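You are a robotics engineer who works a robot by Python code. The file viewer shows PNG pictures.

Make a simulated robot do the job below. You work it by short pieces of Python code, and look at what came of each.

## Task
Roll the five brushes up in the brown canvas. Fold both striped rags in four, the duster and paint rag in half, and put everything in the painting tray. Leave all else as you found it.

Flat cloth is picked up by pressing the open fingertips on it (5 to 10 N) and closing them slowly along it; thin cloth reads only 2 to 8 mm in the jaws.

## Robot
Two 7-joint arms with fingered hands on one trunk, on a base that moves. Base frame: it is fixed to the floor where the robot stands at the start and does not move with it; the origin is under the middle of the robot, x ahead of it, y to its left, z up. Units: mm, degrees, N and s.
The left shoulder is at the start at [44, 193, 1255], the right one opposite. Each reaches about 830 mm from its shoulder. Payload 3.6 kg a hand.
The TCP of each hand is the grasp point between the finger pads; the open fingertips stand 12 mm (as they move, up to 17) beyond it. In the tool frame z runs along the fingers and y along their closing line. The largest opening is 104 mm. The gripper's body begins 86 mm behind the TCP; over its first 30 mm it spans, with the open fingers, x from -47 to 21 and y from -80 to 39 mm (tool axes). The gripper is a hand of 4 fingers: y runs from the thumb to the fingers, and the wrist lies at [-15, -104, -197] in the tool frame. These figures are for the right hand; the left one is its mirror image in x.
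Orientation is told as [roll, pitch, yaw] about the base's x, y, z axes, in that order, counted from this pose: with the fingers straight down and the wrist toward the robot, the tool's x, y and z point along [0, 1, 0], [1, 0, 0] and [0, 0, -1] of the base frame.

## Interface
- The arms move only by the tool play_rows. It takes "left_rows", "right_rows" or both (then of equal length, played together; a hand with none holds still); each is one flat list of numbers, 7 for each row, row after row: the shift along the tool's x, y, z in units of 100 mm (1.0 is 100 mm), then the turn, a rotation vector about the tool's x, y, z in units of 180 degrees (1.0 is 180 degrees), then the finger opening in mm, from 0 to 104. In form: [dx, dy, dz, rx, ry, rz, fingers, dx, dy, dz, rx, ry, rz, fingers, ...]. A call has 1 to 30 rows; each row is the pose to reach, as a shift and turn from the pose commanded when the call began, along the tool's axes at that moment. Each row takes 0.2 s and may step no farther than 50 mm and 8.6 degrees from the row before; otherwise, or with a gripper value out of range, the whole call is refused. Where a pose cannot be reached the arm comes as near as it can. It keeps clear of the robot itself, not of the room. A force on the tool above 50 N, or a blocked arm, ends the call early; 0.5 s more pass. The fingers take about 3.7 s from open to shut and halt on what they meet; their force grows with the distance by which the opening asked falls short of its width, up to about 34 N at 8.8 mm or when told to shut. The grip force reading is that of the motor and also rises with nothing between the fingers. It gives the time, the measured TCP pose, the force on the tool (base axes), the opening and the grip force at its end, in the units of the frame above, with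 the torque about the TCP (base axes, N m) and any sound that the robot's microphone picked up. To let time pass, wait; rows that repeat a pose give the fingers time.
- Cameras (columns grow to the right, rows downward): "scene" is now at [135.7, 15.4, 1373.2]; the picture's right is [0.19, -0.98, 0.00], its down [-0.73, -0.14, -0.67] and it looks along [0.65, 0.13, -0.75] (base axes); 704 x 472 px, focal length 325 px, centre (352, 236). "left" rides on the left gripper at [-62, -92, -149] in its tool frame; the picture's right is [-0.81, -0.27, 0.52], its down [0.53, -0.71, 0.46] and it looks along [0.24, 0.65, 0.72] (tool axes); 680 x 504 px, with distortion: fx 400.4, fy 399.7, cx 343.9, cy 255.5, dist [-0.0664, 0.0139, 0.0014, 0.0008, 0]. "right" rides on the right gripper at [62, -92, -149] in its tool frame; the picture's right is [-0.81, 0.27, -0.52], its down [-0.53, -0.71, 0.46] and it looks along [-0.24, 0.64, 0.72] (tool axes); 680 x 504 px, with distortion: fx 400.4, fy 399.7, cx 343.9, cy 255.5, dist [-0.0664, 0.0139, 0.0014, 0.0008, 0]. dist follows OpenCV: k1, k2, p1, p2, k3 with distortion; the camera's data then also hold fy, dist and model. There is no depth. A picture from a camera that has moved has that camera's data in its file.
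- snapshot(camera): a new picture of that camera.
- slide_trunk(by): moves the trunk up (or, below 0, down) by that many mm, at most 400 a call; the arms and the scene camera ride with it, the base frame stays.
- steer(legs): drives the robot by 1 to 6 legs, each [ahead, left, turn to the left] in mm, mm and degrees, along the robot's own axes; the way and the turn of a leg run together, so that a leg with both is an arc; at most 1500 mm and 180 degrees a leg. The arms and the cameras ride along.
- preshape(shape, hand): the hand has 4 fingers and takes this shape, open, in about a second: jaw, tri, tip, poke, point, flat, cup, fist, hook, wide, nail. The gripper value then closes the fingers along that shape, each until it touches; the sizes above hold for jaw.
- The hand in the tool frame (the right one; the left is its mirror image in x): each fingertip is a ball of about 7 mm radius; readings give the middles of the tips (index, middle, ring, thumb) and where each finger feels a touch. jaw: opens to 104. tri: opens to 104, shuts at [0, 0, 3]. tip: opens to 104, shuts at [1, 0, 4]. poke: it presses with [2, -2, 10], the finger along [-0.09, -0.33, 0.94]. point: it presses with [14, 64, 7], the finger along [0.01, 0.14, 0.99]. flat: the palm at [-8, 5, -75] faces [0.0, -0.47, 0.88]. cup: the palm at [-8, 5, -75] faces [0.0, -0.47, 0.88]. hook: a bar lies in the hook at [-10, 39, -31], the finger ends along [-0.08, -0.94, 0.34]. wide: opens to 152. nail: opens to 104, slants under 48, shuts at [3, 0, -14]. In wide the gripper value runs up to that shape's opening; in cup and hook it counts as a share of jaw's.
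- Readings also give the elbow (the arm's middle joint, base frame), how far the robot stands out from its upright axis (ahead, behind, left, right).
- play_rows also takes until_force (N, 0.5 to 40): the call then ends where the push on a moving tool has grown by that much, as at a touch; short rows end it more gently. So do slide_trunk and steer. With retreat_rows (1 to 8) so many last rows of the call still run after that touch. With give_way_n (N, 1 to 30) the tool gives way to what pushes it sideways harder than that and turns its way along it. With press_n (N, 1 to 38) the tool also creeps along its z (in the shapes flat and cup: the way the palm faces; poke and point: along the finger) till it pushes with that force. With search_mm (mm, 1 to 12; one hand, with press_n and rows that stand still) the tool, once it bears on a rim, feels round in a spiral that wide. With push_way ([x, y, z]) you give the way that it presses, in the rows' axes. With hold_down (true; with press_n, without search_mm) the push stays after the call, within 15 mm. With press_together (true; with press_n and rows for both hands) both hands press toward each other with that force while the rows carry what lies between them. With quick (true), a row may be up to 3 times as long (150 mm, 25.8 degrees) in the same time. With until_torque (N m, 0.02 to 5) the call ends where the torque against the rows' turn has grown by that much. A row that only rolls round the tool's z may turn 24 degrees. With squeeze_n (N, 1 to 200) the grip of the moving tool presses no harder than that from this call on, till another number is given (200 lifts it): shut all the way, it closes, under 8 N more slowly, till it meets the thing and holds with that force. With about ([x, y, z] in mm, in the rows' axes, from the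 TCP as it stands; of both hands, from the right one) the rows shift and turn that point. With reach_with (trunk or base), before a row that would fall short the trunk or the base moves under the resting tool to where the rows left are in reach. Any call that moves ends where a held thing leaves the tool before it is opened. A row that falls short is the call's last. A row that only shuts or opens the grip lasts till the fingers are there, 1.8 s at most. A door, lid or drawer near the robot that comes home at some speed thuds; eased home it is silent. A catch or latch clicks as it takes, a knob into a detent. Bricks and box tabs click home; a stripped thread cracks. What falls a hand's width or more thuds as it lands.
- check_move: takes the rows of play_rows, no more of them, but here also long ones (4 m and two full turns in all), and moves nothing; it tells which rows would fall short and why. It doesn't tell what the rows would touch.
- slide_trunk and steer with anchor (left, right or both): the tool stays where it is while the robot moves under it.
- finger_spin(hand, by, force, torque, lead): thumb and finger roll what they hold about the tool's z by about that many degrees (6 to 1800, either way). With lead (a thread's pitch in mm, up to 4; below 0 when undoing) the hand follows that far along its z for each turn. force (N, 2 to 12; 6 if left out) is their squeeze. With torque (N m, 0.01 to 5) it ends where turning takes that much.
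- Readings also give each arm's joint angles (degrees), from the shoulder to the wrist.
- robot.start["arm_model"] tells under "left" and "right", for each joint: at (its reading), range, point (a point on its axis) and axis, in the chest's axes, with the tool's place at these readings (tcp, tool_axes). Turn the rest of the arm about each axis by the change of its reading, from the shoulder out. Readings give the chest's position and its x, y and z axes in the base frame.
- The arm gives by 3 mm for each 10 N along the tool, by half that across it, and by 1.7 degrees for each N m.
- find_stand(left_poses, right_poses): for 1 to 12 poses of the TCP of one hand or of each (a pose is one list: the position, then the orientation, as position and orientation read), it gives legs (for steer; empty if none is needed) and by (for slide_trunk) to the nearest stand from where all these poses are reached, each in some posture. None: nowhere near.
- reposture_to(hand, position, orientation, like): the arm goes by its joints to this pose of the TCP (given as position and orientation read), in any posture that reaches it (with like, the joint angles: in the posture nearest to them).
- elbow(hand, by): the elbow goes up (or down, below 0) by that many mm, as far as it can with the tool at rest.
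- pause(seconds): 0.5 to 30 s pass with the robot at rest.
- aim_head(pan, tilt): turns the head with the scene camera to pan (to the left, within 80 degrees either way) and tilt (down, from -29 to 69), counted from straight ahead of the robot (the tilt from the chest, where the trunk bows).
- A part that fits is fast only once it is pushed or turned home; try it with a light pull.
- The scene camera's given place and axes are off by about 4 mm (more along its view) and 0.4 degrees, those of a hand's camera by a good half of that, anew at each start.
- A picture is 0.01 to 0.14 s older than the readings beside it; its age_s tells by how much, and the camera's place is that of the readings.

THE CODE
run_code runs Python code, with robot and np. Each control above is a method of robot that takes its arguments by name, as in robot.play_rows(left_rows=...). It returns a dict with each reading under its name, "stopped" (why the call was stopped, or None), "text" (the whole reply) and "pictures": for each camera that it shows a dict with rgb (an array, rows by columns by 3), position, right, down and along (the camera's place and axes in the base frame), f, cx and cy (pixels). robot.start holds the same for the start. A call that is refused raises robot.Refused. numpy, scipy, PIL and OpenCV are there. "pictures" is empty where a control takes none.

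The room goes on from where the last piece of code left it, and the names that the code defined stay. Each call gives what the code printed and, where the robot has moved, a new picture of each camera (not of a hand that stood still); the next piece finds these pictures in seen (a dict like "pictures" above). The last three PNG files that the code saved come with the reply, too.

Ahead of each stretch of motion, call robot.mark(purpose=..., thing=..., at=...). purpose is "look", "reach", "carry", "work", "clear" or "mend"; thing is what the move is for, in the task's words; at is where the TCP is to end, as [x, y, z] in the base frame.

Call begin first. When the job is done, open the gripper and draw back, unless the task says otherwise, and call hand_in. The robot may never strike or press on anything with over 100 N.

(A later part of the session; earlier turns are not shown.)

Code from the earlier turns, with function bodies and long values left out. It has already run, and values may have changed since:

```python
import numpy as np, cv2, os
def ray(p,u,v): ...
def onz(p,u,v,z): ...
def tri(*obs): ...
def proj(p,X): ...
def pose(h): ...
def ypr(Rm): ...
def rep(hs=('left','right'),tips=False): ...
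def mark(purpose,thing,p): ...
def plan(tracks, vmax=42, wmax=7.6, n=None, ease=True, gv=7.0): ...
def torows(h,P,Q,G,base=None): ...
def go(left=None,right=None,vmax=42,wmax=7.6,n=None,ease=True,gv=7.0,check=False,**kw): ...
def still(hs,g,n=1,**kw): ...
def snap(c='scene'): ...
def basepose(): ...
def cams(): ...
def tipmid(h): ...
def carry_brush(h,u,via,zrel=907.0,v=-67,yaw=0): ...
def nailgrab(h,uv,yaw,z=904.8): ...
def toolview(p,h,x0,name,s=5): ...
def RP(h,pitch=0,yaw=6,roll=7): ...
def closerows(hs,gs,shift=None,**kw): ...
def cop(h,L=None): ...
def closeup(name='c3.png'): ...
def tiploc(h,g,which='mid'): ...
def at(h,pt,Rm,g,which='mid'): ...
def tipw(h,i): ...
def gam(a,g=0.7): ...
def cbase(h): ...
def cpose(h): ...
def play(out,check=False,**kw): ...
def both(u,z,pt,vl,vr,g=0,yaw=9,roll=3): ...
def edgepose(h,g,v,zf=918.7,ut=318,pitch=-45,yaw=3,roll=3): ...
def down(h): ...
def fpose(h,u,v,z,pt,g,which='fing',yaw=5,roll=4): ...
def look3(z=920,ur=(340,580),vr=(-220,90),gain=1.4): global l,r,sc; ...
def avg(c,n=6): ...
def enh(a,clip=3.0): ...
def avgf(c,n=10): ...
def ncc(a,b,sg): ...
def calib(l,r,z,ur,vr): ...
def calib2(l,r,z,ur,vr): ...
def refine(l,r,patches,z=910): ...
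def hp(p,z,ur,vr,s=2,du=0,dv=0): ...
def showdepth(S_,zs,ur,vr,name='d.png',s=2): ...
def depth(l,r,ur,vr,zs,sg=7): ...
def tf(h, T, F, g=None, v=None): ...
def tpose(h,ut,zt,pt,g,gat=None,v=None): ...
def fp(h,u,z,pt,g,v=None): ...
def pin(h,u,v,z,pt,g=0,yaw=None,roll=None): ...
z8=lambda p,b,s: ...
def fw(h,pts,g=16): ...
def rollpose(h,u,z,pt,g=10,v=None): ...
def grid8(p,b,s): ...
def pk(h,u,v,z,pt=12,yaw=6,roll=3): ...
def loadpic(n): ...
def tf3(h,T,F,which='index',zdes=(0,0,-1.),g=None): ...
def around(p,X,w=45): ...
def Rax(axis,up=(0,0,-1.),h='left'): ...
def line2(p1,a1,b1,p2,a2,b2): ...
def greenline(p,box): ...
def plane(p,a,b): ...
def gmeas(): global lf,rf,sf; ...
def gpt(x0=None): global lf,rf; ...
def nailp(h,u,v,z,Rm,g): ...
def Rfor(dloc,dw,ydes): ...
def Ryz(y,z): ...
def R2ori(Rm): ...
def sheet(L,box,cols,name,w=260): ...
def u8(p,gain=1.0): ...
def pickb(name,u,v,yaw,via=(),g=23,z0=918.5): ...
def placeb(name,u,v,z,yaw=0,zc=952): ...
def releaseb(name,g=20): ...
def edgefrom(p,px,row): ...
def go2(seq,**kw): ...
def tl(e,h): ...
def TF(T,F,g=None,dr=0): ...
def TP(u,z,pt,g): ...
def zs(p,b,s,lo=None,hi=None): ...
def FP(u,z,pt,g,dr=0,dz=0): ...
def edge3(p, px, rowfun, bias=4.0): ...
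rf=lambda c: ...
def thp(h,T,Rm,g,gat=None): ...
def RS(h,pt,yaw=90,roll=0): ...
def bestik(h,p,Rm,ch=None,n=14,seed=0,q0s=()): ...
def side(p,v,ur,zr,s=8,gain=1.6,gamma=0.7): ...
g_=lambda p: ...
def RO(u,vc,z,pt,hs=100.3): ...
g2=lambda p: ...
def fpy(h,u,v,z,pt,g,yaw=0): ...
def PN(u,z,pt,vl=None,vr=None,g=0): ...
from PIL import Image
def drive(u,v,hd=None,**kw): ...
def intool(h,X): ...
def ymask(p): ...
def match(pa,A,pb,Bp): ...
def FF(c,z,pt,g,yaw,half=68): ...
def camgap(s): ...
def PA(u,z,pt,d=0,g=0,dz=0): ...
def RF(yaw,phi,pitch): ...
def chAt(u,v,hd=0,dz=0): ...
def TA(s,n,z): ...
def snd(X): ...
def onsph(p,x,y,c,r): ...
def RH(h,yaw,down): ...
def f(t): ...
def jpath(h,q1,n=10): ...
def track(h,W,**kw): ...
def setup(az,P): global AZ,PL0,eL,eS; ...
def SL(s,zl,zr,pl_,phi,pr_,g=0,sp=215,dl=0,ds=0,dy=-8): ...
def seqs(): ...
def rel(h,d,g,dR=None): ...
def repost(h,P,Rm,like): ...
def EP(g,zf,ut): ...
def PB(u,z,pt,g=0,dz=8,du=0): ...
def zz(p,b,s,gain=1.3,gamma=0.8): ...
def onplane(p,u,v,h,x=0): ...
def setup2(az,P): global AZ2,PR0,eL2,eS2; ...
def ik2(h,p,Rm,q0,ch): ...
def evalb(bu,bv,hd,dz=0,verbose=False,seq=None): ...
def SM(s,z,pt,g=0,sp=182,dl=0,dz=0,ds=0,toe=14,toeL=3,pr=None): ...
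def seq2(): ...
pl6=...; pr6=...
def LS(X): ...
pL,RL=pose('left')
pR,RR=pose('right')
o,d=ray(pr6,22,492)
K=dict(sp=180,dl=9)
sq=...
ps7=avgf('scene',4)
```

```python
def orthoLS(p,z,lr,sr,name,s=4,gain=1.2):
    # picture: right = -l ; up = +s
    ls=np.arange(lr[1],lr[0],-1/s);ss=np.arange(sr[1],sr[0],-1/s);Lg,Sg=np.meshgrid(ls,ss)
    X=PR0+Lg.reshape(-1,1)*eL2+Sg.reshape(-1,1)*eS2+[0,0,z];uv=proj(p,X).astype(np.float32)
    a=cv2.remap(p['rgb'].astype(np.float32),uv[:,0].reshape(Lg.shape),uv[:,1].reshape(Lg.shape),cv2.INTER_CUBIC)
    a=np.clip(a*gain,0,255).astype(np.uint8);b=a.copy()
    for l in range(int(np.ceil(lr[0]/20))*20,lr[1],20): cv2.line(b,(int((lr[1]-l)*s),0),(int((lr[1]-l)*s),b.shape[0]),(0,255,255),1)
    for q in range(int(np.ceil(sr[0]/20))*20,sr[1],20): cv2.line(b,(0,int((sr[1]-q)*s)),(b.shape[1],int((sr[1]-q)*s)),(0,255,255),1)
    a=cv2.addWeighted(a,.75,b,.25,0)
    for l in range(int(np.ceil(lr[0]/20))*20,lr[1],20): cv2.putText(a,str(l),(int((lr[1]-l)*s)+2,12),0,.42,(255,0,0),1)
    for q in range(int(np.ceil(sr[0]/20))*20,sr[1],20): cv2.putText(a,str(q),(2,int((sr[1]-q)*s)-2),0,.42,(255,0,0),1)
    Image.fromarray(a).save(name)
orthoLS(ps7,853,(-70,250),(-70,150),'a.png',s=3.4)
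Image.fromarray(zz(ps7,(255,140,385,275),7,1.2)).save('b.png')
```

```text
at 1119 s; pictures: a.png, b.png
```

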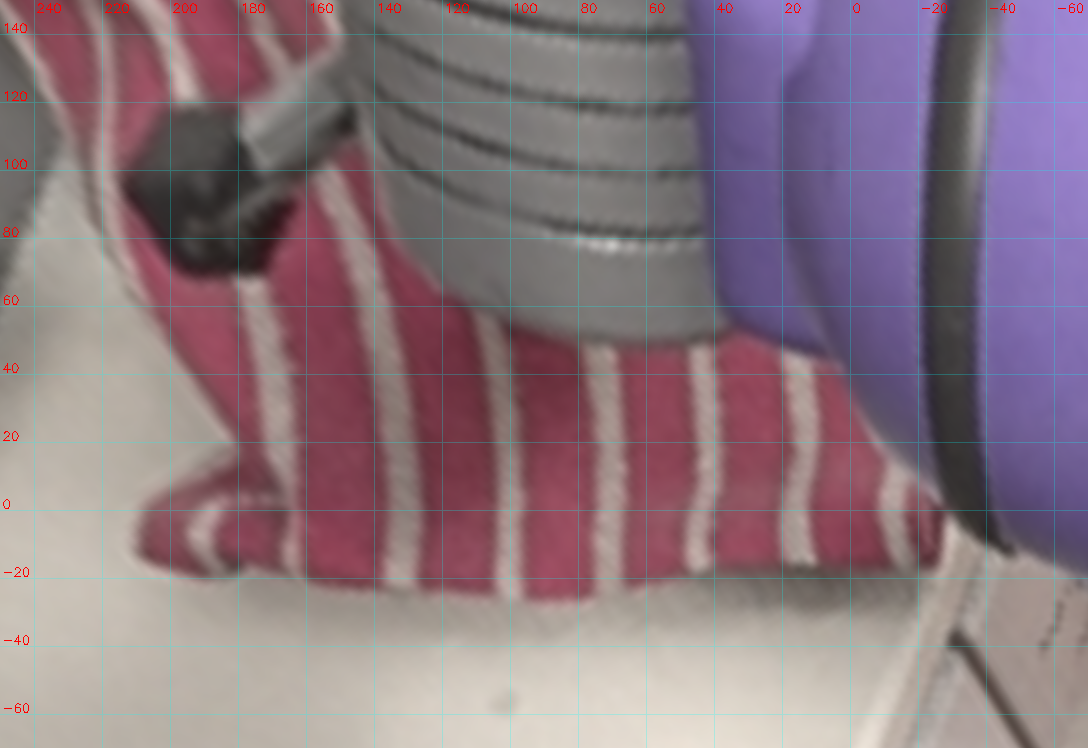

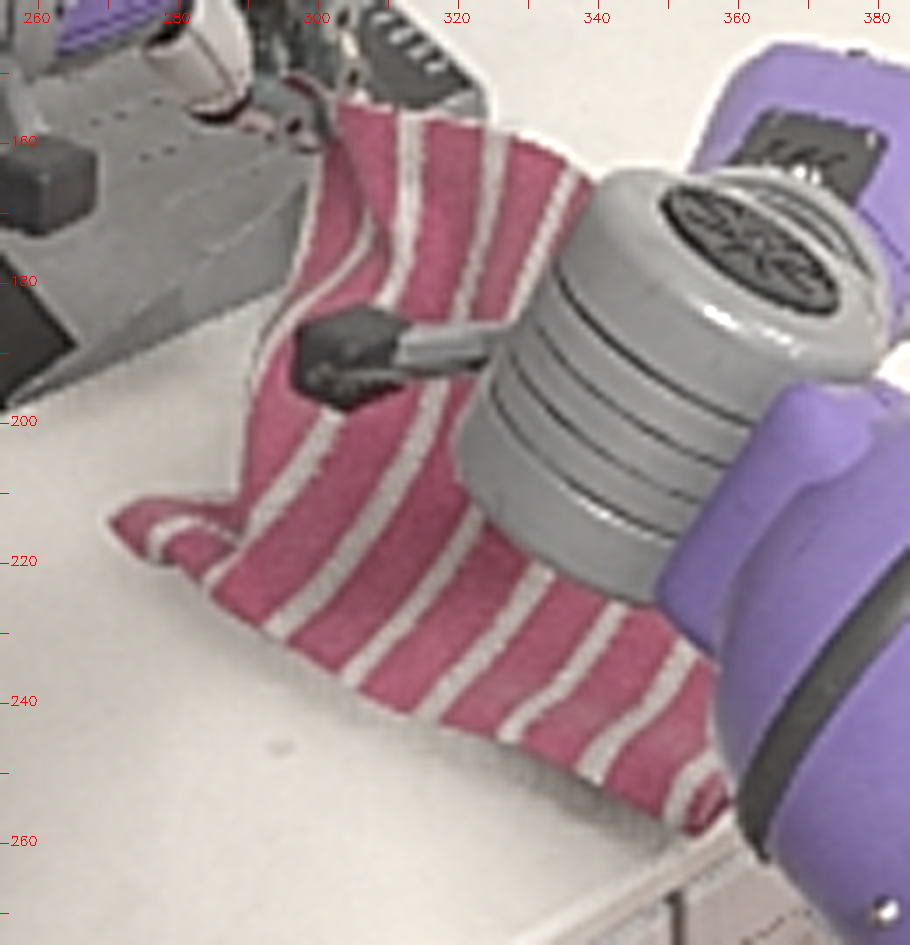

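```python
K=dict(sp=180,dl=9);K2=dict(sp=180,dl=9,toe=11,toeL=-4)
up=[SM(72,1002,-23,pr=-26,**K),SM(10,1060,-18,pr=-28,**K2),SM(-45,1092,-14,pr=-29,**K2),SM(-62,1094,-14,pr=-29,**K2)]
dr=[SM(-40,1079,-14,pr=-28,**K2),SM(0,1068,-15,pr=-26,**K2),SM(45,1051,-18,pr=-24,**K2)]
dn=[SM(70,1020,-21,pr=-24,**K2),SM(88,990,-24,pr=-24,**K2),SM(102,960,-26,pr=-25,**K2)]
r=go2(up+dr+dn,check=True)
for h in('left','right'): track(h,[w[h] for w in up+dr+dn])
```

```text
13 rows; every row is in reach
left fingertips at the last pose, as now bent (base frame): [[447.0, 605.0, 957.0], [458.0, 618.0, 957.0], [469.0, 631.0, 960.0], [445.0, 618.0, 952.0]]
right fingertips at the last pose, as now bent (base frame): [[317.0, 498.0, 958.0], [306.0, 487.0, 956.0], [293.0, 475.0, 960.0], [304.0, 500.0, 953.0]]
[609. 456. 976.] [57, 19, -34, 51, 72, -37, -41] 0.0 wrist [ 566.  627. 1113.] elb [ 361.  831. 1133.]
[ 601.  476. 1004.] [55, 24, -34, 63, 65, -42, -29] 0.0 wrist [ 559.  643. 1146.] elb [ 366.  860. 1131.]
[ 591.  503. 1034.] [53, 29, -33, 77, 56, -49, -14] 0.0 wrist [ 541.  662. 1183.] elb [ 368.  889. 1129.]
[ 579.  533. 1061.] [51, 33, -31, 87, 51, -56, -3] 0.0 wrist [ 522.  683. 1216.] elb [ 371.  915. 1132.]
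[ 565.  565. 1085.] [51, 38, -29, 95, 53, -63, 0] 0.0 wrist [ 512.  708. 1248.] elb [ 375.  941. 1142.]
[ 552.  598. 1093.] [47, 43, -26, 102, 56, -65, 2] 0.0 wrist [ 501.  738. 1259.] elb [ 371.  971. 1146.]
[ 567.  562. 1074.] [50, 37, -29, 93, 52, -62, 0] 0.0 wrist [ 515.  703. 1238.] elb [ 373.  935. 1138.]
[ 582.  524. 1062.] [54, 31, -31, 84, 50, -58, -4] 0.0 wrist [ 528.  669. 1223.] elb [ 374.  900. 1137.]
[ 595.  491. 1043.] [55, 26, -32, 75, 49, -51, -8] 0.0 wrist [ 538.  644. 1196.] elb [ 369.  871. 1133.]
[ 604.  469. 1008.] [54, 22, -33, 66, 51, -42, -15] 0.0 wrist [ 543.  629. 1151.] elb [ 360.  852. 1124.]
[611. 453. 977.] [54, 18, -33, 57, 56, -34, -24] 0.0 wrist [ 546.  619. 1112.] elb [ 352.  834. 1120.]
[613. 446. 960.] [54, 16, -33, 51, 61, -30, -31] 0.0 wrist [ 548.  614. 1091.] elb [ 348.  822. 1120.]
[444. 388. 974.] [43, 5, -48, 83, -27, -76, 67] 0.0 wrist [ 327.  522. 1108.] elb [  44.  474. 1066.]
[ 436.  405. 1000.] [43, 4, -49, 89, -28, -82, 64] 0.0 wrist [ 318.  542. 1132.] elb [  44.  477. 1065.]
[ 426.  429. 1028.] [42, 3, -50, 95, -31, -89, 63] 0.0 wrist [ 310.  570. 1157.] elb [  49.  486. 1064.]
[ 415.  456. 1053.] [42, 0, -52, 99, -34, -96, 61] 0.0 wrist [ 302.  601. 1179.] elb [  57.  498. 1064.]
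[ 404.  485. 1076.] [42, -3, -54, 103, -37, -102, 59] 0.0 wrist [ 290.  632. 1200.] elb [  65.  511. 1065.]
[ 391.  516. 1092.] [42, -6, -57, 106, -40, -107, 58] 0.0 wrist [ 277.  665. 1214.] elb [  71.  527. 1065.]
[ 392.  514. 1081.] [41, -5, -57, 105, -40, -106, 59] 0.0 wrist [ 279.  661. 1206.] elb [  67.  526. 1062.]
[ 406.  480. 1070.] [42, -3, -52, 102, -35, -101, 59] 0.0 wrist [ 295.  624. 1200.] elb [  65.  511. 1065.]
[ 420.  446. 1058.] [44, -1, -48, 98, -31, -96, 59] 0.0 wrist [ 311.  586. 1194.] elb [  64.  498. 1069.]
[ 430.  419. 1037.] [44, 1, -46, 93, -29, -90, 60] 0.0 wrist [ 322.  558. 1174.] elb [  61.  489. 1071.]
[ 438.  399. 1004.] [43, 2, -46, 87, -29, -84, 63] 0.0 wrist [ 330.  538. 1142.] elb [  55.  486. 1068.]
[444. 385. 976.] [43, 2, -46, 81, -29, -78, 67] 0.0 wrist [ 335.  525. 1112.] elb [  52.  485. 1066.]
[447. 379. 960.] [43, 2, -47, 78, -30, -75, 69] 0.0 wrist [ 337.  520. 1095.] elb [  51.  484. 1066.]
at 1119 s; pictures: scene
```

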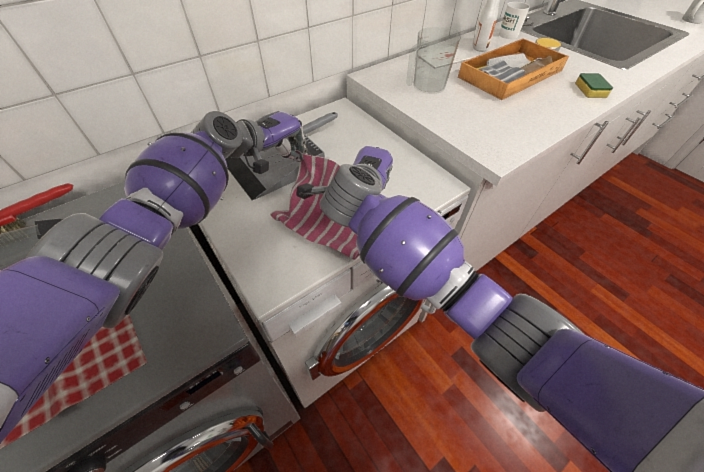

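```python
mark('mend','pink striped rag',up[-1]['right'][0])
r=go2(up,vmax=24);rep()
ps8=avgf('scene',2);pl8=avgf('left',2);pr8=avgf('right',2)
```

```text
t 1121.8 stopped: None
  left [ 551.9  598.3 1094.5] ypr [-64.  -14.1   0.1] w 0.0 gf 15.2 F [ 0.  -0.9  1. ] q [50, 47, -31, 102, 58, -62, 5] elb [ 377.  982. 1160.]
  right [ 384.7  531.6 1094. ] ypr [-56.9 -29.1   0. ] w 0.0 gf 16.1 F [ 0.4 -0.2  0.1] q [50, -2, -66, 107, -32, -115, 66] elb [  85.  498. 1087.]
  extra {"left joints allow a turn about the tool's z of": [160.0, -70.0], "right joints allow a turn about the tool's z of": [30.0, -250.0]}
at 1123 s; pictures: scene, right, left
```

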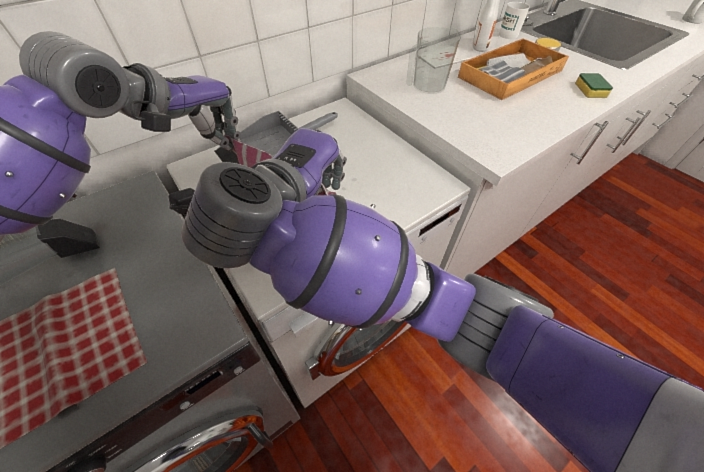

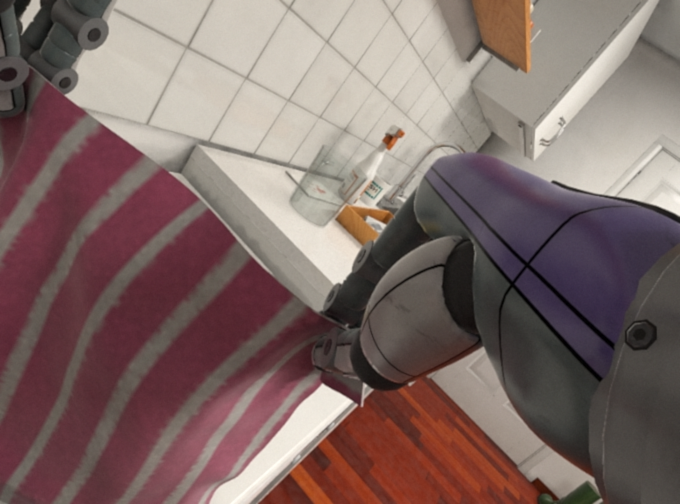

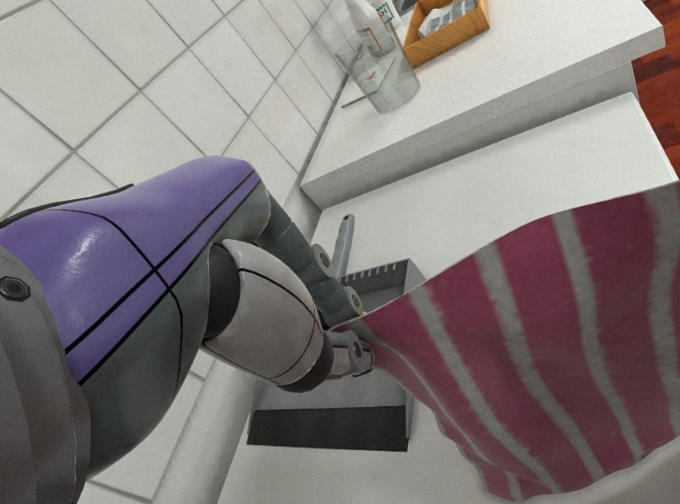

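```python
pl8=avgf('left',4);pr8=avgf('right',4)
Image.fromarray(zz(pl8,(380,330,680,504),3.5,1.9)).save('a.png')
Image.fromarray(zz(pr8,(0,330,340,504),3.2,1.4)).save('b.png')
print(LS(pl8['position']),LS(pr8['position']))
for q in[(515,500),(555,492),(598,478),(640,458)]:
    print(q,[LS(onz(pl8,*q,z)).tolist() for z in(851,870,890)])
```

```text
[ 116.1 -183.3 1215.8] [  39.6 -224.4 1179. ]
(515, 500) [[192.7, -73.9, 851.0], [188.7, -79.6, 870.0], [184.5, -85.6, 890.0]]
(555, 492) [[161.6, -77.5, 851.0], [159.2, -83.0, 870.0], [156.7, -88.8, 890.0]]
(598, 478) [[128.5, -78.0, 851.0], [127.9, -83.5, 870.0], [127.2, -89.3, 890.0]]
(640, 458) [[95.7, -74.8, 851.0], [96.8, -80.5, 870.0], [97.9, -86.4, 890.0]]
at 1123 s; pictures: a.png, b.png
```

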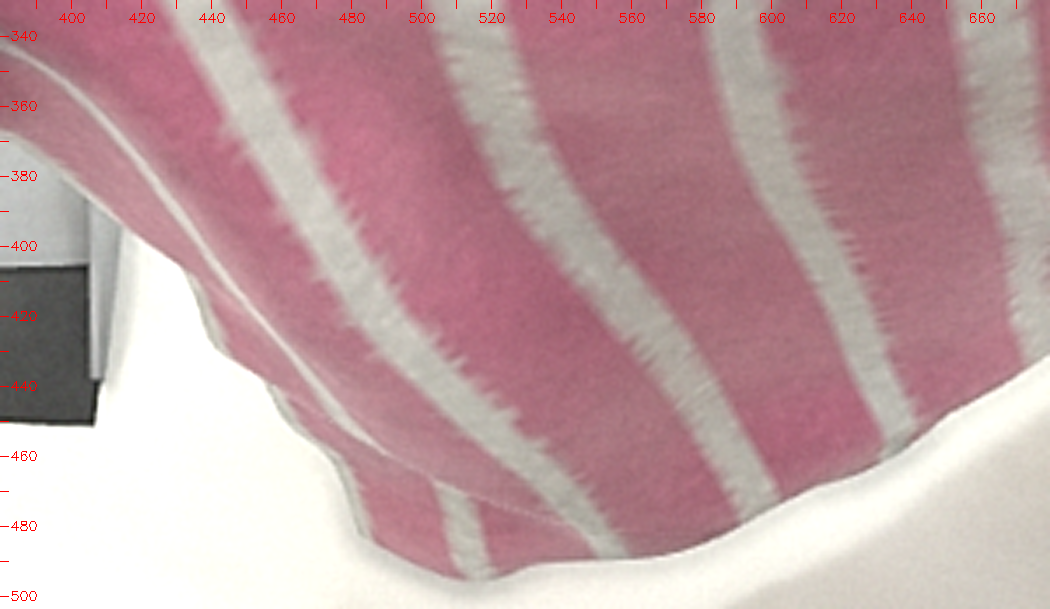

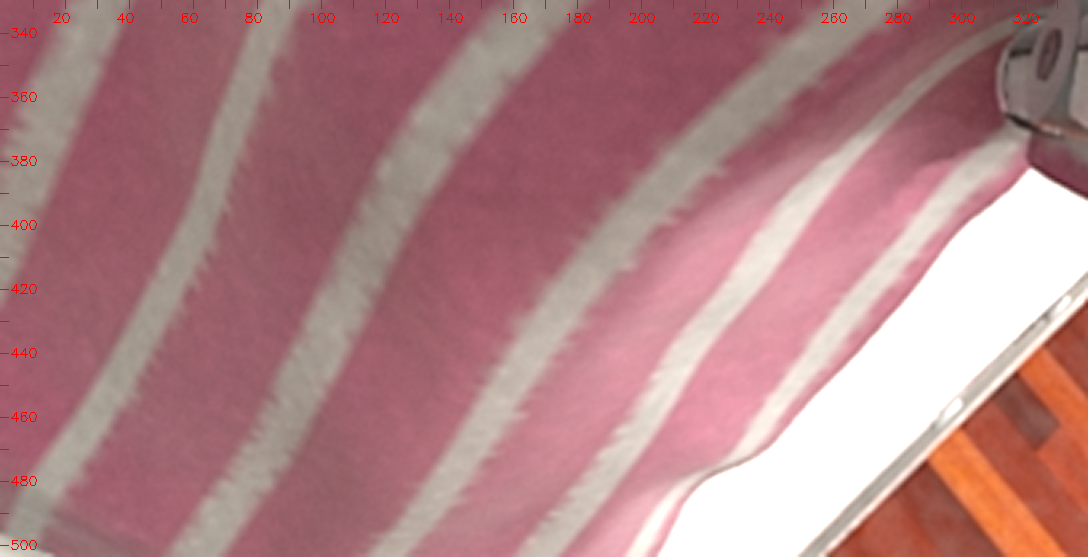

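```python
for k in range(4):
    a=snap('left');b=snap('right')
    Image.fromarray(np.vstack([zz(a,(560,400,680,504),4,1.9),zz(b,(0,420,120,504),4,1.4)])).save(f'k{k}.png')
Image.fromarray(np.hstack([np.array(Image.open(f'k{k}.png')) for k in(0,3)])).save('a.png')
X,e=tri((pl8,638,457),(pr8,6,499));print(LS(X),e)
```

```text
[ 98.7 -83.9 882. ] [0.9, 0.9]
at 1123 s; pictures: k2.png, k3.png, a.png
```

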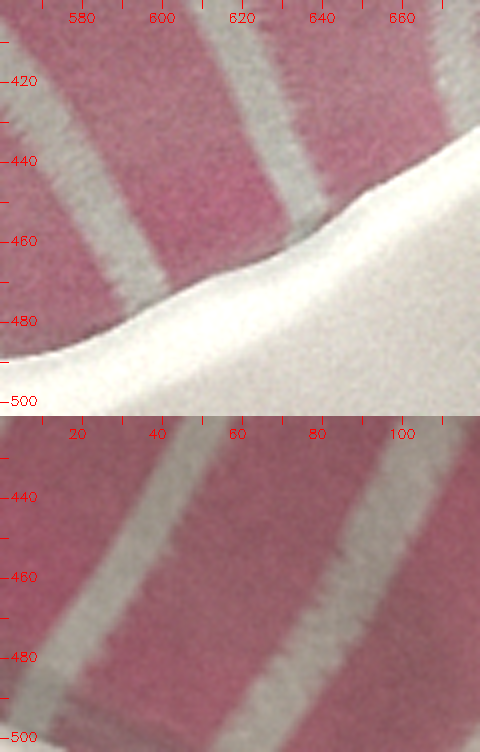

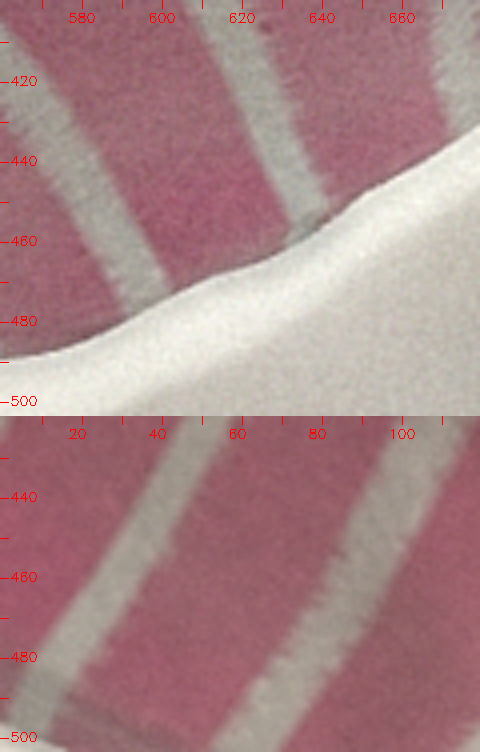

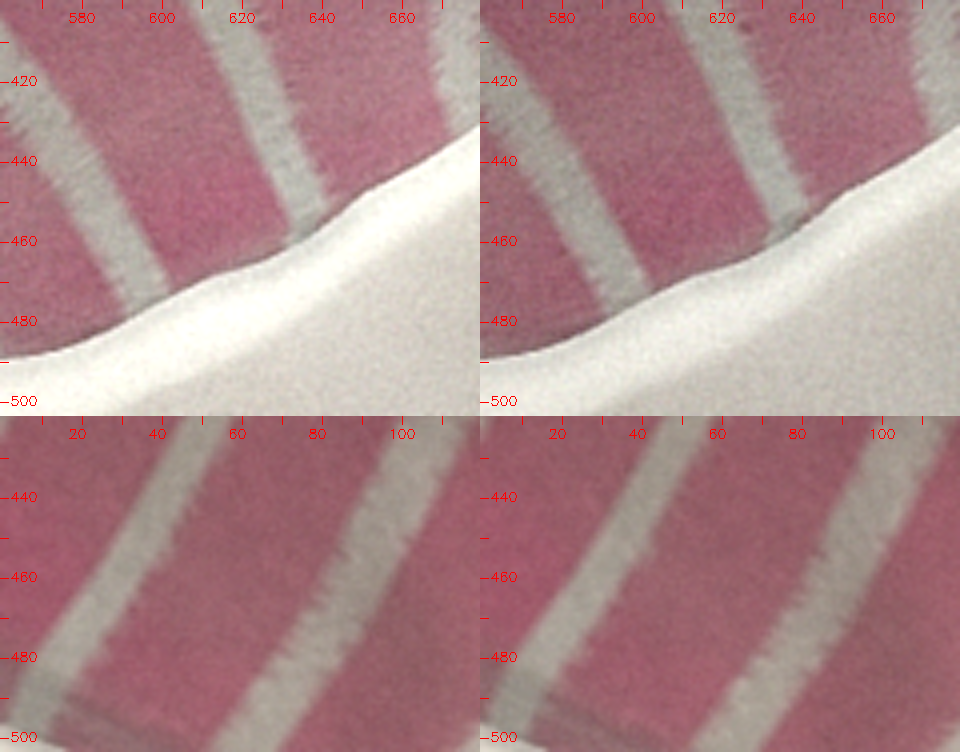

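```python
dr=[SM(-52,1076,-14,pr=-28,**K2),SM(-25,1063,-14,pr=-27,**K2),SM(15,1051,-14,pr=-25,**K2),SM(58,1036,-16,pr=-24,**K2)]
mark('work','pink striped rag',dr[-1]['right'][0])
r=go2(dr,vmax=16);rep()
ps9=avgf('scene',3);pl9=avgf('left',2);pr9=avgf('right',2)
Image.fromarray(zz(ps9,(235,130,385,280),6,1.2)).save('a.png')
```

```text
t 1126.1 stopped: None
  left [ 596.   486.5 1035.6] ypr [-63.7 -15.9  -0.2] w 0.0 gf 15.8 F [-0.2 -0.7  1. ] q [59, 27, -38, 72, 51, -51, -6] elb [ 378.  866. 1148.]
  right [ 429.7  419.5 1035.8] ypr [-57.  -24.   -0.3] w 0.0 gf 15.6 F [ 0.4 -0.   0.1] q [50, 6, -55, 92, -21, -94, 68] elb [  65.  456. 1091.]
  extra {"left joints allow a turn about the tool's z of": [50.0, -50.0], "right joints allow a turn about the tool's z of": [60.0, -190.0]}
at 1126 s; pictures: scene, right, left, a.png
```

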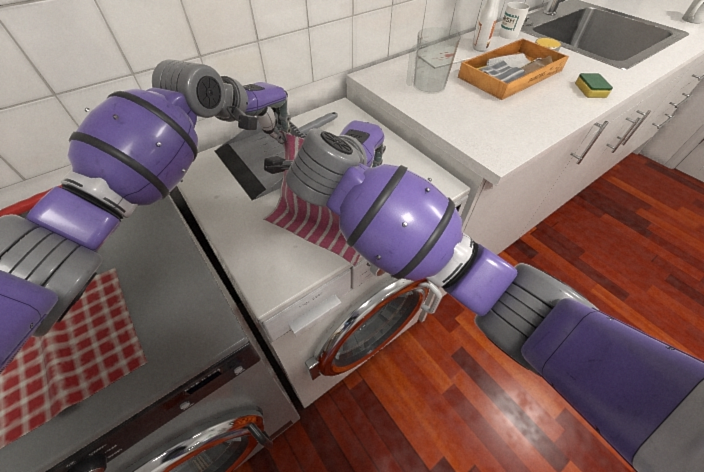

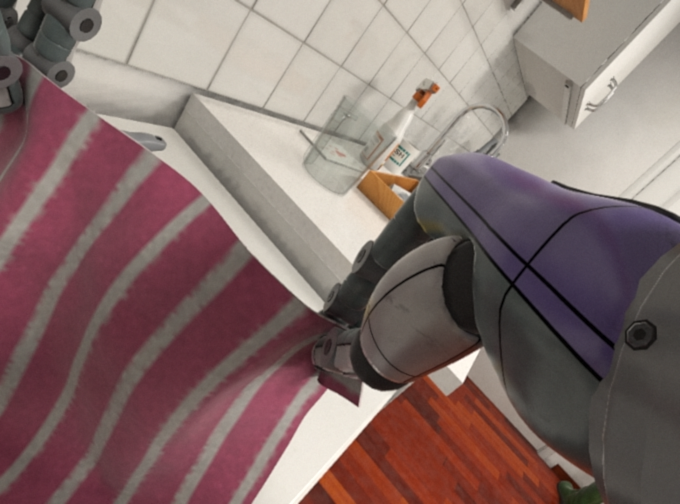

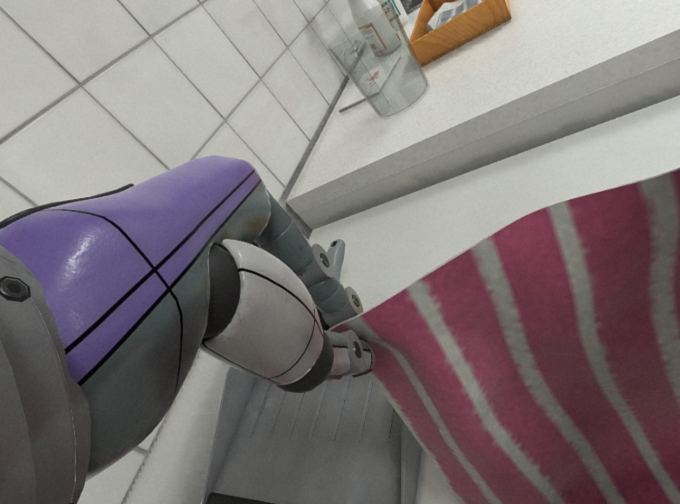

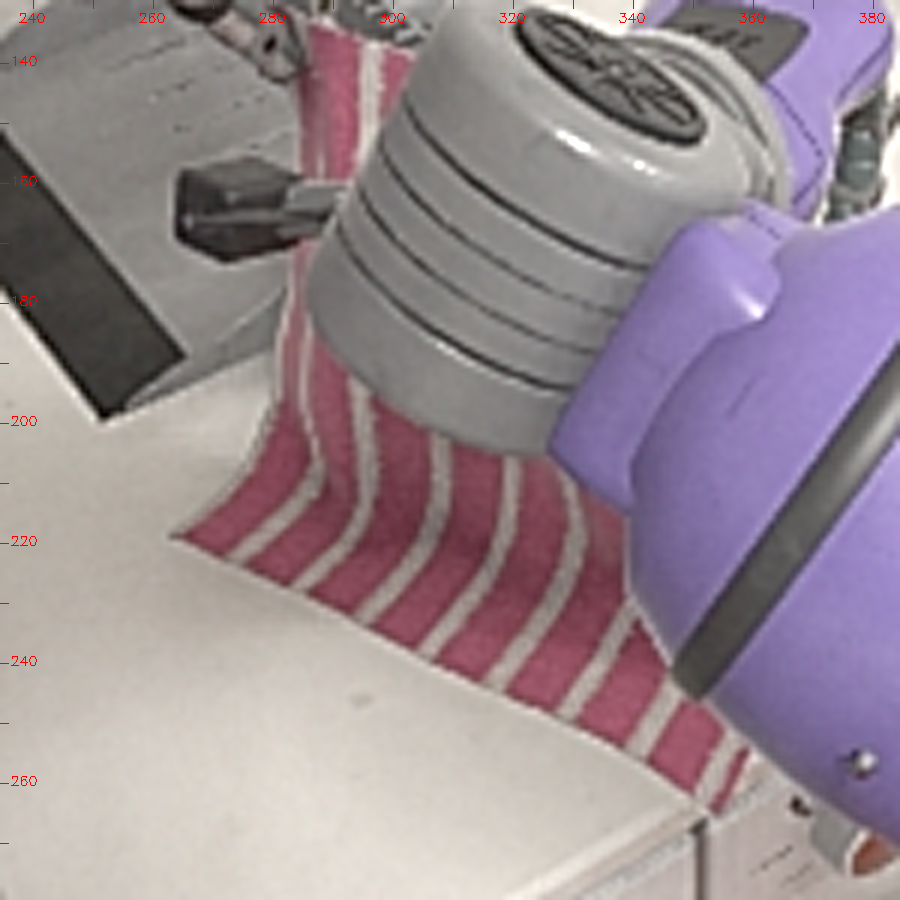

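```python
orthoLS(ps9,853,(-70,250),(-80,120),'a.png',s=3.4)
for q in[(262.5,219),(273.5,223.3),(284,227.7),(295,233),(305.5,238.8),(317,244.3),(329,249.3),(341,255.5),(351.5,263),(353.8,265)]:
    print(q,LS(onz(ps9,*q,852.5)))
print('dustpan corner',onz(ps9,251.8,199.5,851),'true (652.5,578.5)')
# length of stripe 4 in its plane
def onl(p,u,v,l):
    o,d=ray(p,u,v);t=(l-(o-PR0)@eL2)/(d@eL2);return LS(o+t*d)
l4=LS(onz(ps9,295,233,852.5))[0]
print([onl(ps9,*q,l4).tolist() for q in[(295,233),(301,226.5),(306,220),(308,212),(308,203)]])
```

```text
(262.5, 219) [214.5 -34.3 852.5]
(273.5, 223.3) [184.2 -30.7 852.5]
(284, 227.7) [155.4 -28.  852.5]
(295, 233) [124.5 -26.9 852.5]
(305.5, 238.8) [ 94.5 -27.5 852.5]
(317, 244.3) [ 64.  -26.2 852.5]
(329, 249.3) [ 34.1 -23.3 852.5]
(341, 255.5) [  3.2 -23.1 852.5]
(351.5, 263) [-25.9 -27.3 852.5]
(353.8, 265) [-32.6 -29.  852.5]
dustpan corner [660.39493283 574.70397133 851.        ] true (652.5,578.5)
[[124.5, -26.9, 852.5], [124.5, -4.8, 852.9], [124.5, 14.7, 856.4], [124.5, 25.4, 873.8], [124.5, 29.9, 899.3]]
at 1126 s; pictures: a.png
```

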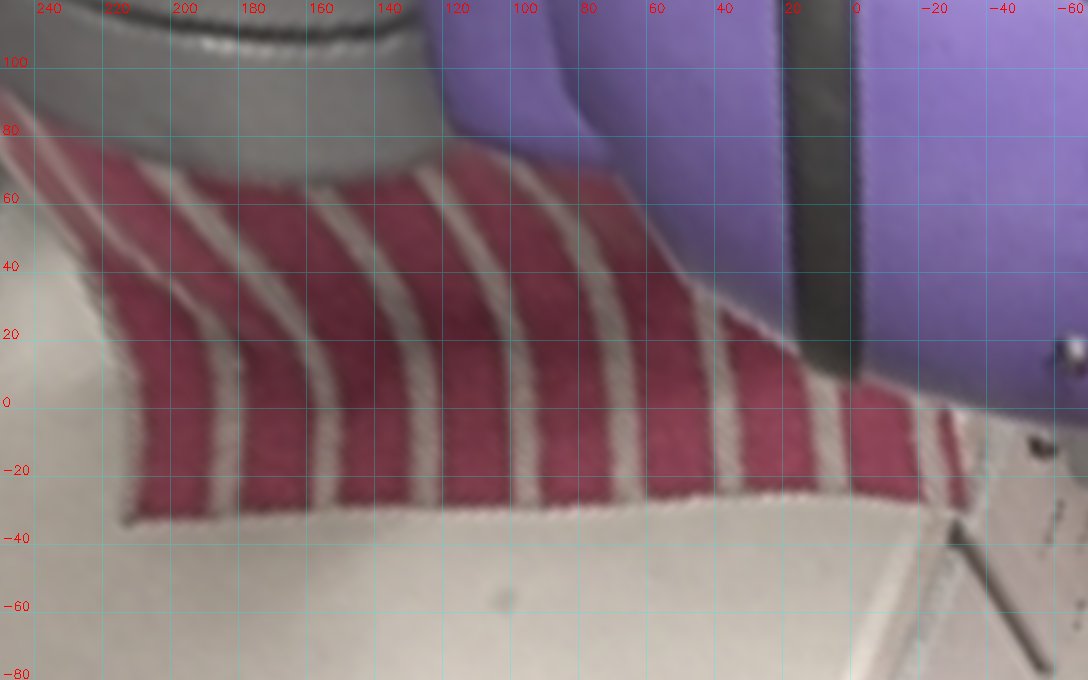

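```python
K3=dict(sp=180,dl=9,toe=7,toeL=-5,ds=-3);K4=dict(sp=180,dl=9,toe=5,toeL=-6,ds=-6)
fb=[SM(72,1004,-20,pr=-24,**K2),SM(82,969,-24,**K3),SM(54,931,-29,**K3),SM(24,898,-34,**K4),SM(-1,873,-38,**K4)]
r=go2(fb,check=True)
if 'every row' in r['text']:
    mark('work','pink striped rag',fb[-1]['right'][0])
    r=go2(fb,vmax=13);rep(tips=True)
    ps10=avgf('scene',4);pl10=avgf('left',3);pr10=avgf('right',3)
    orthoLS(ps10,853,(-70,250),(-80,140),'a.png',s=3.4)
```

```text
7 rows; every row is in reach
left fingertips at the last pose, as now bent (base frame): [[379.0, 690.0, 871.0], [390.0, 703.0, 870.0], [400.0, 717.0, 873.0], [377.0, 701.0, 864.0]]
right fingertips at the last pose, as now bent (base frame): [[253.0, 576.0, 872.0], [240.0, 566.0, 869.0], [226.0, 557.0, 873.0], [241.0, 579.0, 865.0]]
t 1130.2 stopped: None
  left [573.4 548.4 872.2] ypr [-62.4 -38.2   0.1] w 0.0 gf 16.4 F [ 0.5 -1.1  0.9] q [28, 22, -21, 63, 106, -19, -83] elb [ 282.  917. 1047.]
    tips [[-5.4, 1.6, 3.9], [11.3, 0.2, 3.6], [27.6, 0.0, 0.5], [1.0, -11.0, 3.7]] -> [[570.3, 542.7, 870.1], [584.5, 551.6, 869.5], [598.0, 561.0, 871.8], [571.3, 554.5, 862.5]] {}
  right [409.1 474.3 872.9] ypr [-63.1 -37.9   0.4] w 0.0 gf 16.2 F [ 0.3 -0.5  0.4] q [42, -3, -78, 62, -41, -89, 105] elb [  58.  523. 1057.]
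    tips [[5.1, 2.1, 4.7], [-10.8, -1.3, 3.6], [-28.3, 0.9, 0.3], [-2.4, -8.4, 3.3]] -> [[415.7, 472.6, 870.5], [400.0, 468.3, 869.2], [384.3, 460.6, 873.1], [404.9, 477.3, 865.1]] {}
  extra {"left joints allow a turn about the tool's z of": [70.0, -10.0], "right joints allow a turn about the tool's z of": [30.0, -210.0]}
at 1130 s; pictures: scene, right, left, a.png
```

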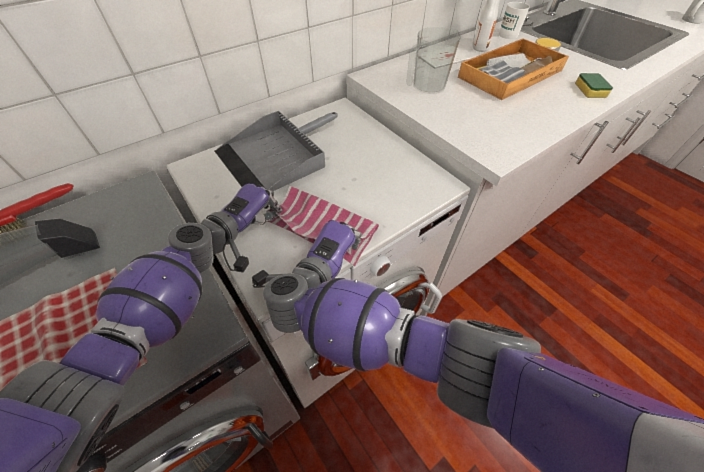

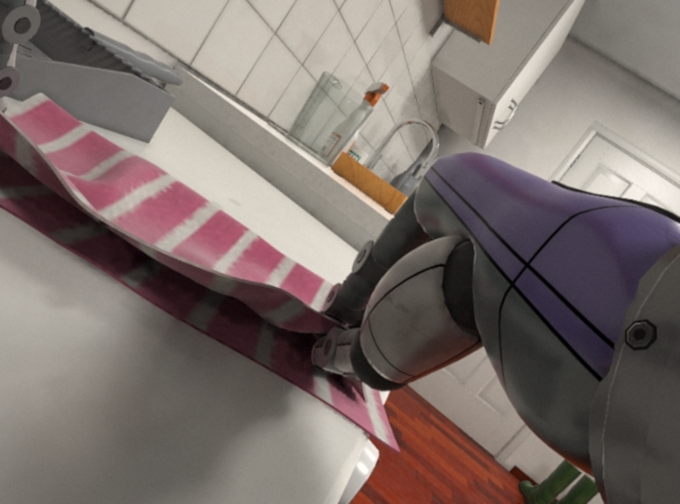

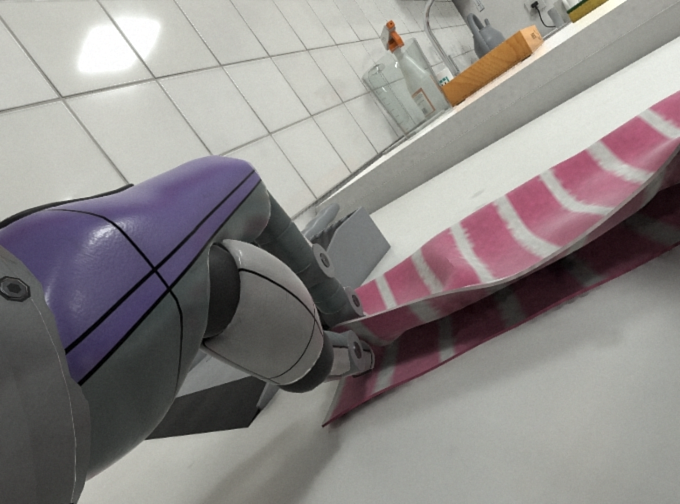

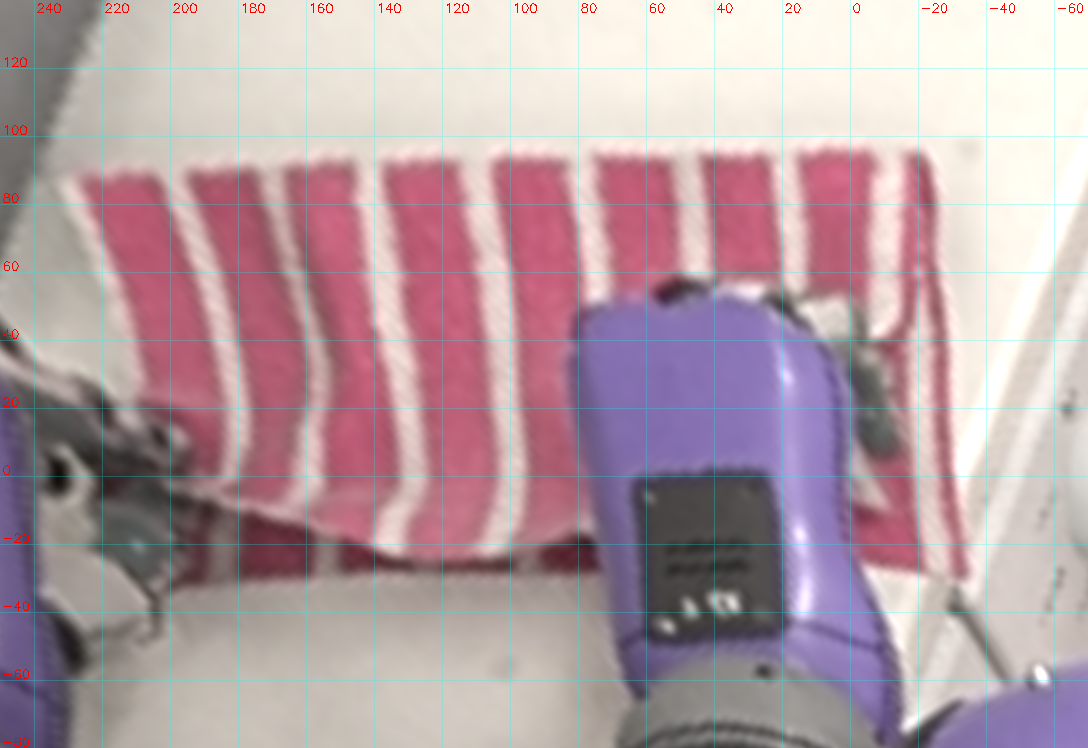

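```python
Image.fromarray(zz(pr10,(0,60,420,470),2.5,1.5)).save('b.png')
Image.fromarray(zz(pl10,(300,70,680,440),2.7,1.9)).save('c.png')
for q in[(322,426),(445,360),(510,328),(600,286),(679,246)]: print('L bottom',LS(onz(pl10,*q,852.5)))
for q in[(398,450),(327,403),(200,330),(70,248),(2,208)]: print('R bottom',LS(onz(pr10,*q,852.5)))
```

```text
L bottom [209.4 -38.8 852.5]
L bottom [151.2 -32.9 852.5]
L bottom [124.5 -32.4 852.5]
L bottom [ 92.2 -33.7 852.5]
L bottom [ 66.2 -33.3 852.5]
R bottom [-33.1 -28.7 852.5]
R bottom [  2.9 -24.7 852.5]
R bottom [ 62.  -26.7 852.5]
R bottom [118.9 -25.7 852.5]
R bottom [146.1 -27.5 852.5]
at 1130 s; pictures: b.png, c.png
```

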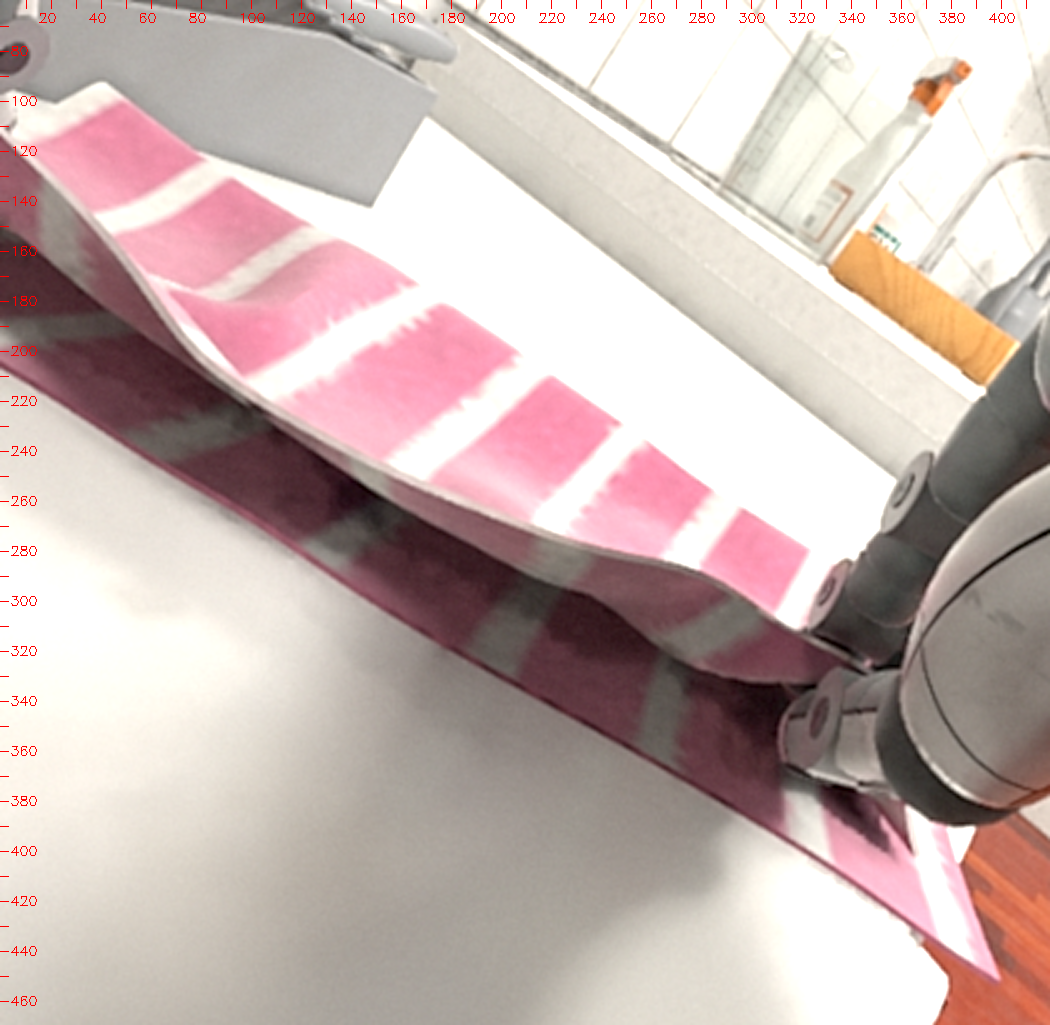

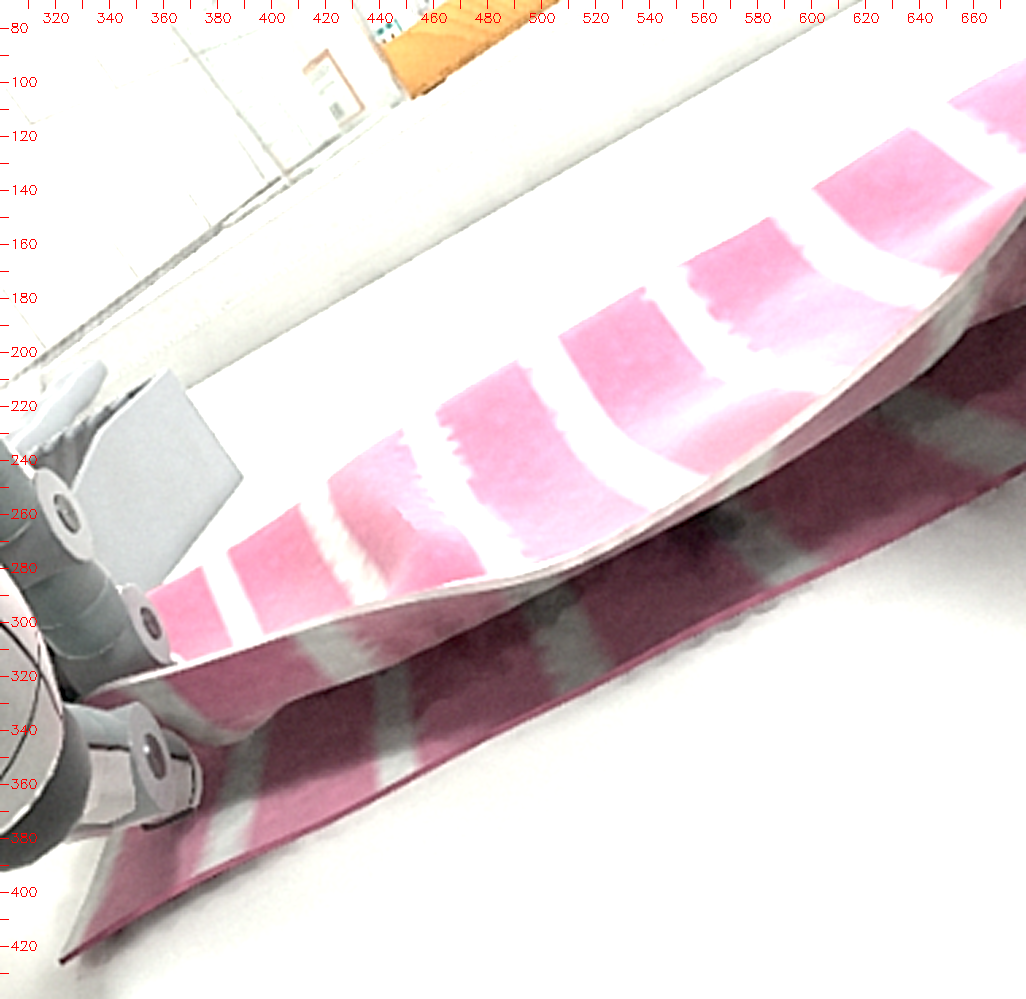

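```python
for nm,a,b in(('t2',(18,131),(352,320)),('t3',(55,168),(418,302)),('t4',(88,207),(503,281)),('t5',(150,243),(570,247)),('t6',(223,273),(655,178)),('b4',(60,243),(517,323)),('b5',(128,285),(592,284)),('b6',(197,327),(675,247))):
    X,e=tri((pr10,*a),(pl10,*b));print(nm,LS(X),e)
X,e=tri((pr10,46,94),(pl10,352,288));print('fold1',LS(X),e)
X,e=tri((pr10,172,177),(pl10,459,226));print('fold4',LS(X),e)
X,e=tri((pr10,252,233),(pl10,547,170));print('fold6',LS(X),e)
```

```text
t2 [221.5  74.1 844.5] [2.0, 2.0]
t3 [159.9  15.8 858.9] [0.2, 0.2]
t4 [117.7 -31.7 871.2] [1.5, 1.5]
t5 [ 93.7 -30.6 871. ] [2.3, 2.3]
t6 [ 65.5 -38.3 880.2] [1.5, 1.5]
b4 [121.7 -29.2 852.6] [1.2, 1.2]
b5 [ 93.3 -28.3 852.5] [1.0, 1.0]
b6 [ 64.  -22.5 848.4] [1.8, 1.8]
fold1 [191.2  34.8 879. ] [2.1, 2.1]
fold4 [126.6  61.2 871.6] [2.7, 2.7]
fold6 [ 71.7  67.9 869.8] [1.1, 1.1]
at 1130 s; pictures: none, as the robot has not moved
```

```python
pL,RL=pose('left');pR,RR=pose('right')
TL=pL+RL@tiploc('left',0,'thumb');TR=pR+RR@tiploc('right',0,'thumb');print(LS(TL),LS(TR))
WL=[thp('left',TL+3*eS2,RL,8),thp('left',TL+4*eS2-[0,0,0.5],RL,22),thp('left',TL-8*eS2+12*eL2-[0,0,0.5],RL,30),thp('left',TL-30*eS2+26*eL2+[0,0,1],RL,34)]
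WR=[thp('right',TR+3*eS2,RR,8),thp('right',TR+4*eS2-[0,0,0.5],RR,22),thp('right',TR-9*eS2-11*eL2-[0,0,0.5],RR,30),thp('right',TR-32*eS2-24*eL2+[0,0,1],RR,34)]
r=go(left=WL,right=WR,check=True)
if 'every row' in r['text']:
    mark('clear','pink striped rag',WR[-1][0])
    r=go(left=WL,right=WR,vmax=11,gv=5.5);rep(tips=True)
    ps11=avgf('scene',4)
    orthoLS(ps11,855,(-70,250),(-80,140),'a.png',s=3.4)
```

```text
[189.7 -11.9 865.4] [  9.7  -4.8 866.1]
7 rows; every row is in reach
left fingertips at the last pose, as now bent (base frame): [[389.0, 720.0, 882.0], [400.0, 733.0, 881.0], [410.0, 747.0, 885.0], [387.0, 732.0, 875.0]]
right fingertips at the last pose, as now bent (base frame): [[223.0, 577.0, 882.0], [210.0, 567.0, 881.0], [196.0, 557.0, 884.0], [211.0, 579.0, 876.0]]
t 1132.7 stopped: None
  left [593.1 573.5 884.6] ypr [-62.4 -38.1   0.1] w 33.2 gf 0.0 F [ 0.4 -1.   1. ] q [29, 25, -19, 64, 107, -22, -82] elb [ 291.  931. 1053.]
    tips [[-6.2, 24.0, 4.7], [11.3, 23.4, 3.4], [26.3, 25.2, 0.2], [-0.6, -24.2, 3.1]] -> [[597.7, 551.4, 895.7], [612.6, 560.6, 896.4], [625.6, 568.1, 900.0], [584.6, 588.4, 867.2]] {}
  right [380.7 482.8 883.6] ypr [-63.  -37.9   0.4] w 35.0 gf 0.1 F [ 0.3 -0.5  0.3] q [42, 2, -83, 74, -38, -97, 104] elb [  44.  500. 1055.]
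    tips [[5.9, 24.0, 4.4], [-10.4, 23.6, 4.1], [-28.3, 24.9, -0.3], [-1.7, -25.0, 3.0]] -> [[395.8, 466.2, 894.9], [381.1, 459.2, 894.8], [364.4, 452.5, 899.0], [371.1, 498.0, 865.9]] {}
  extra {"left joints allow a turn about the tool's z of": [70.0, -210.0], "right joints allow a turn about the tool's z of": [50.0, -140.0]}
at 1133 s; pictures: scene, right, left, a.png
```

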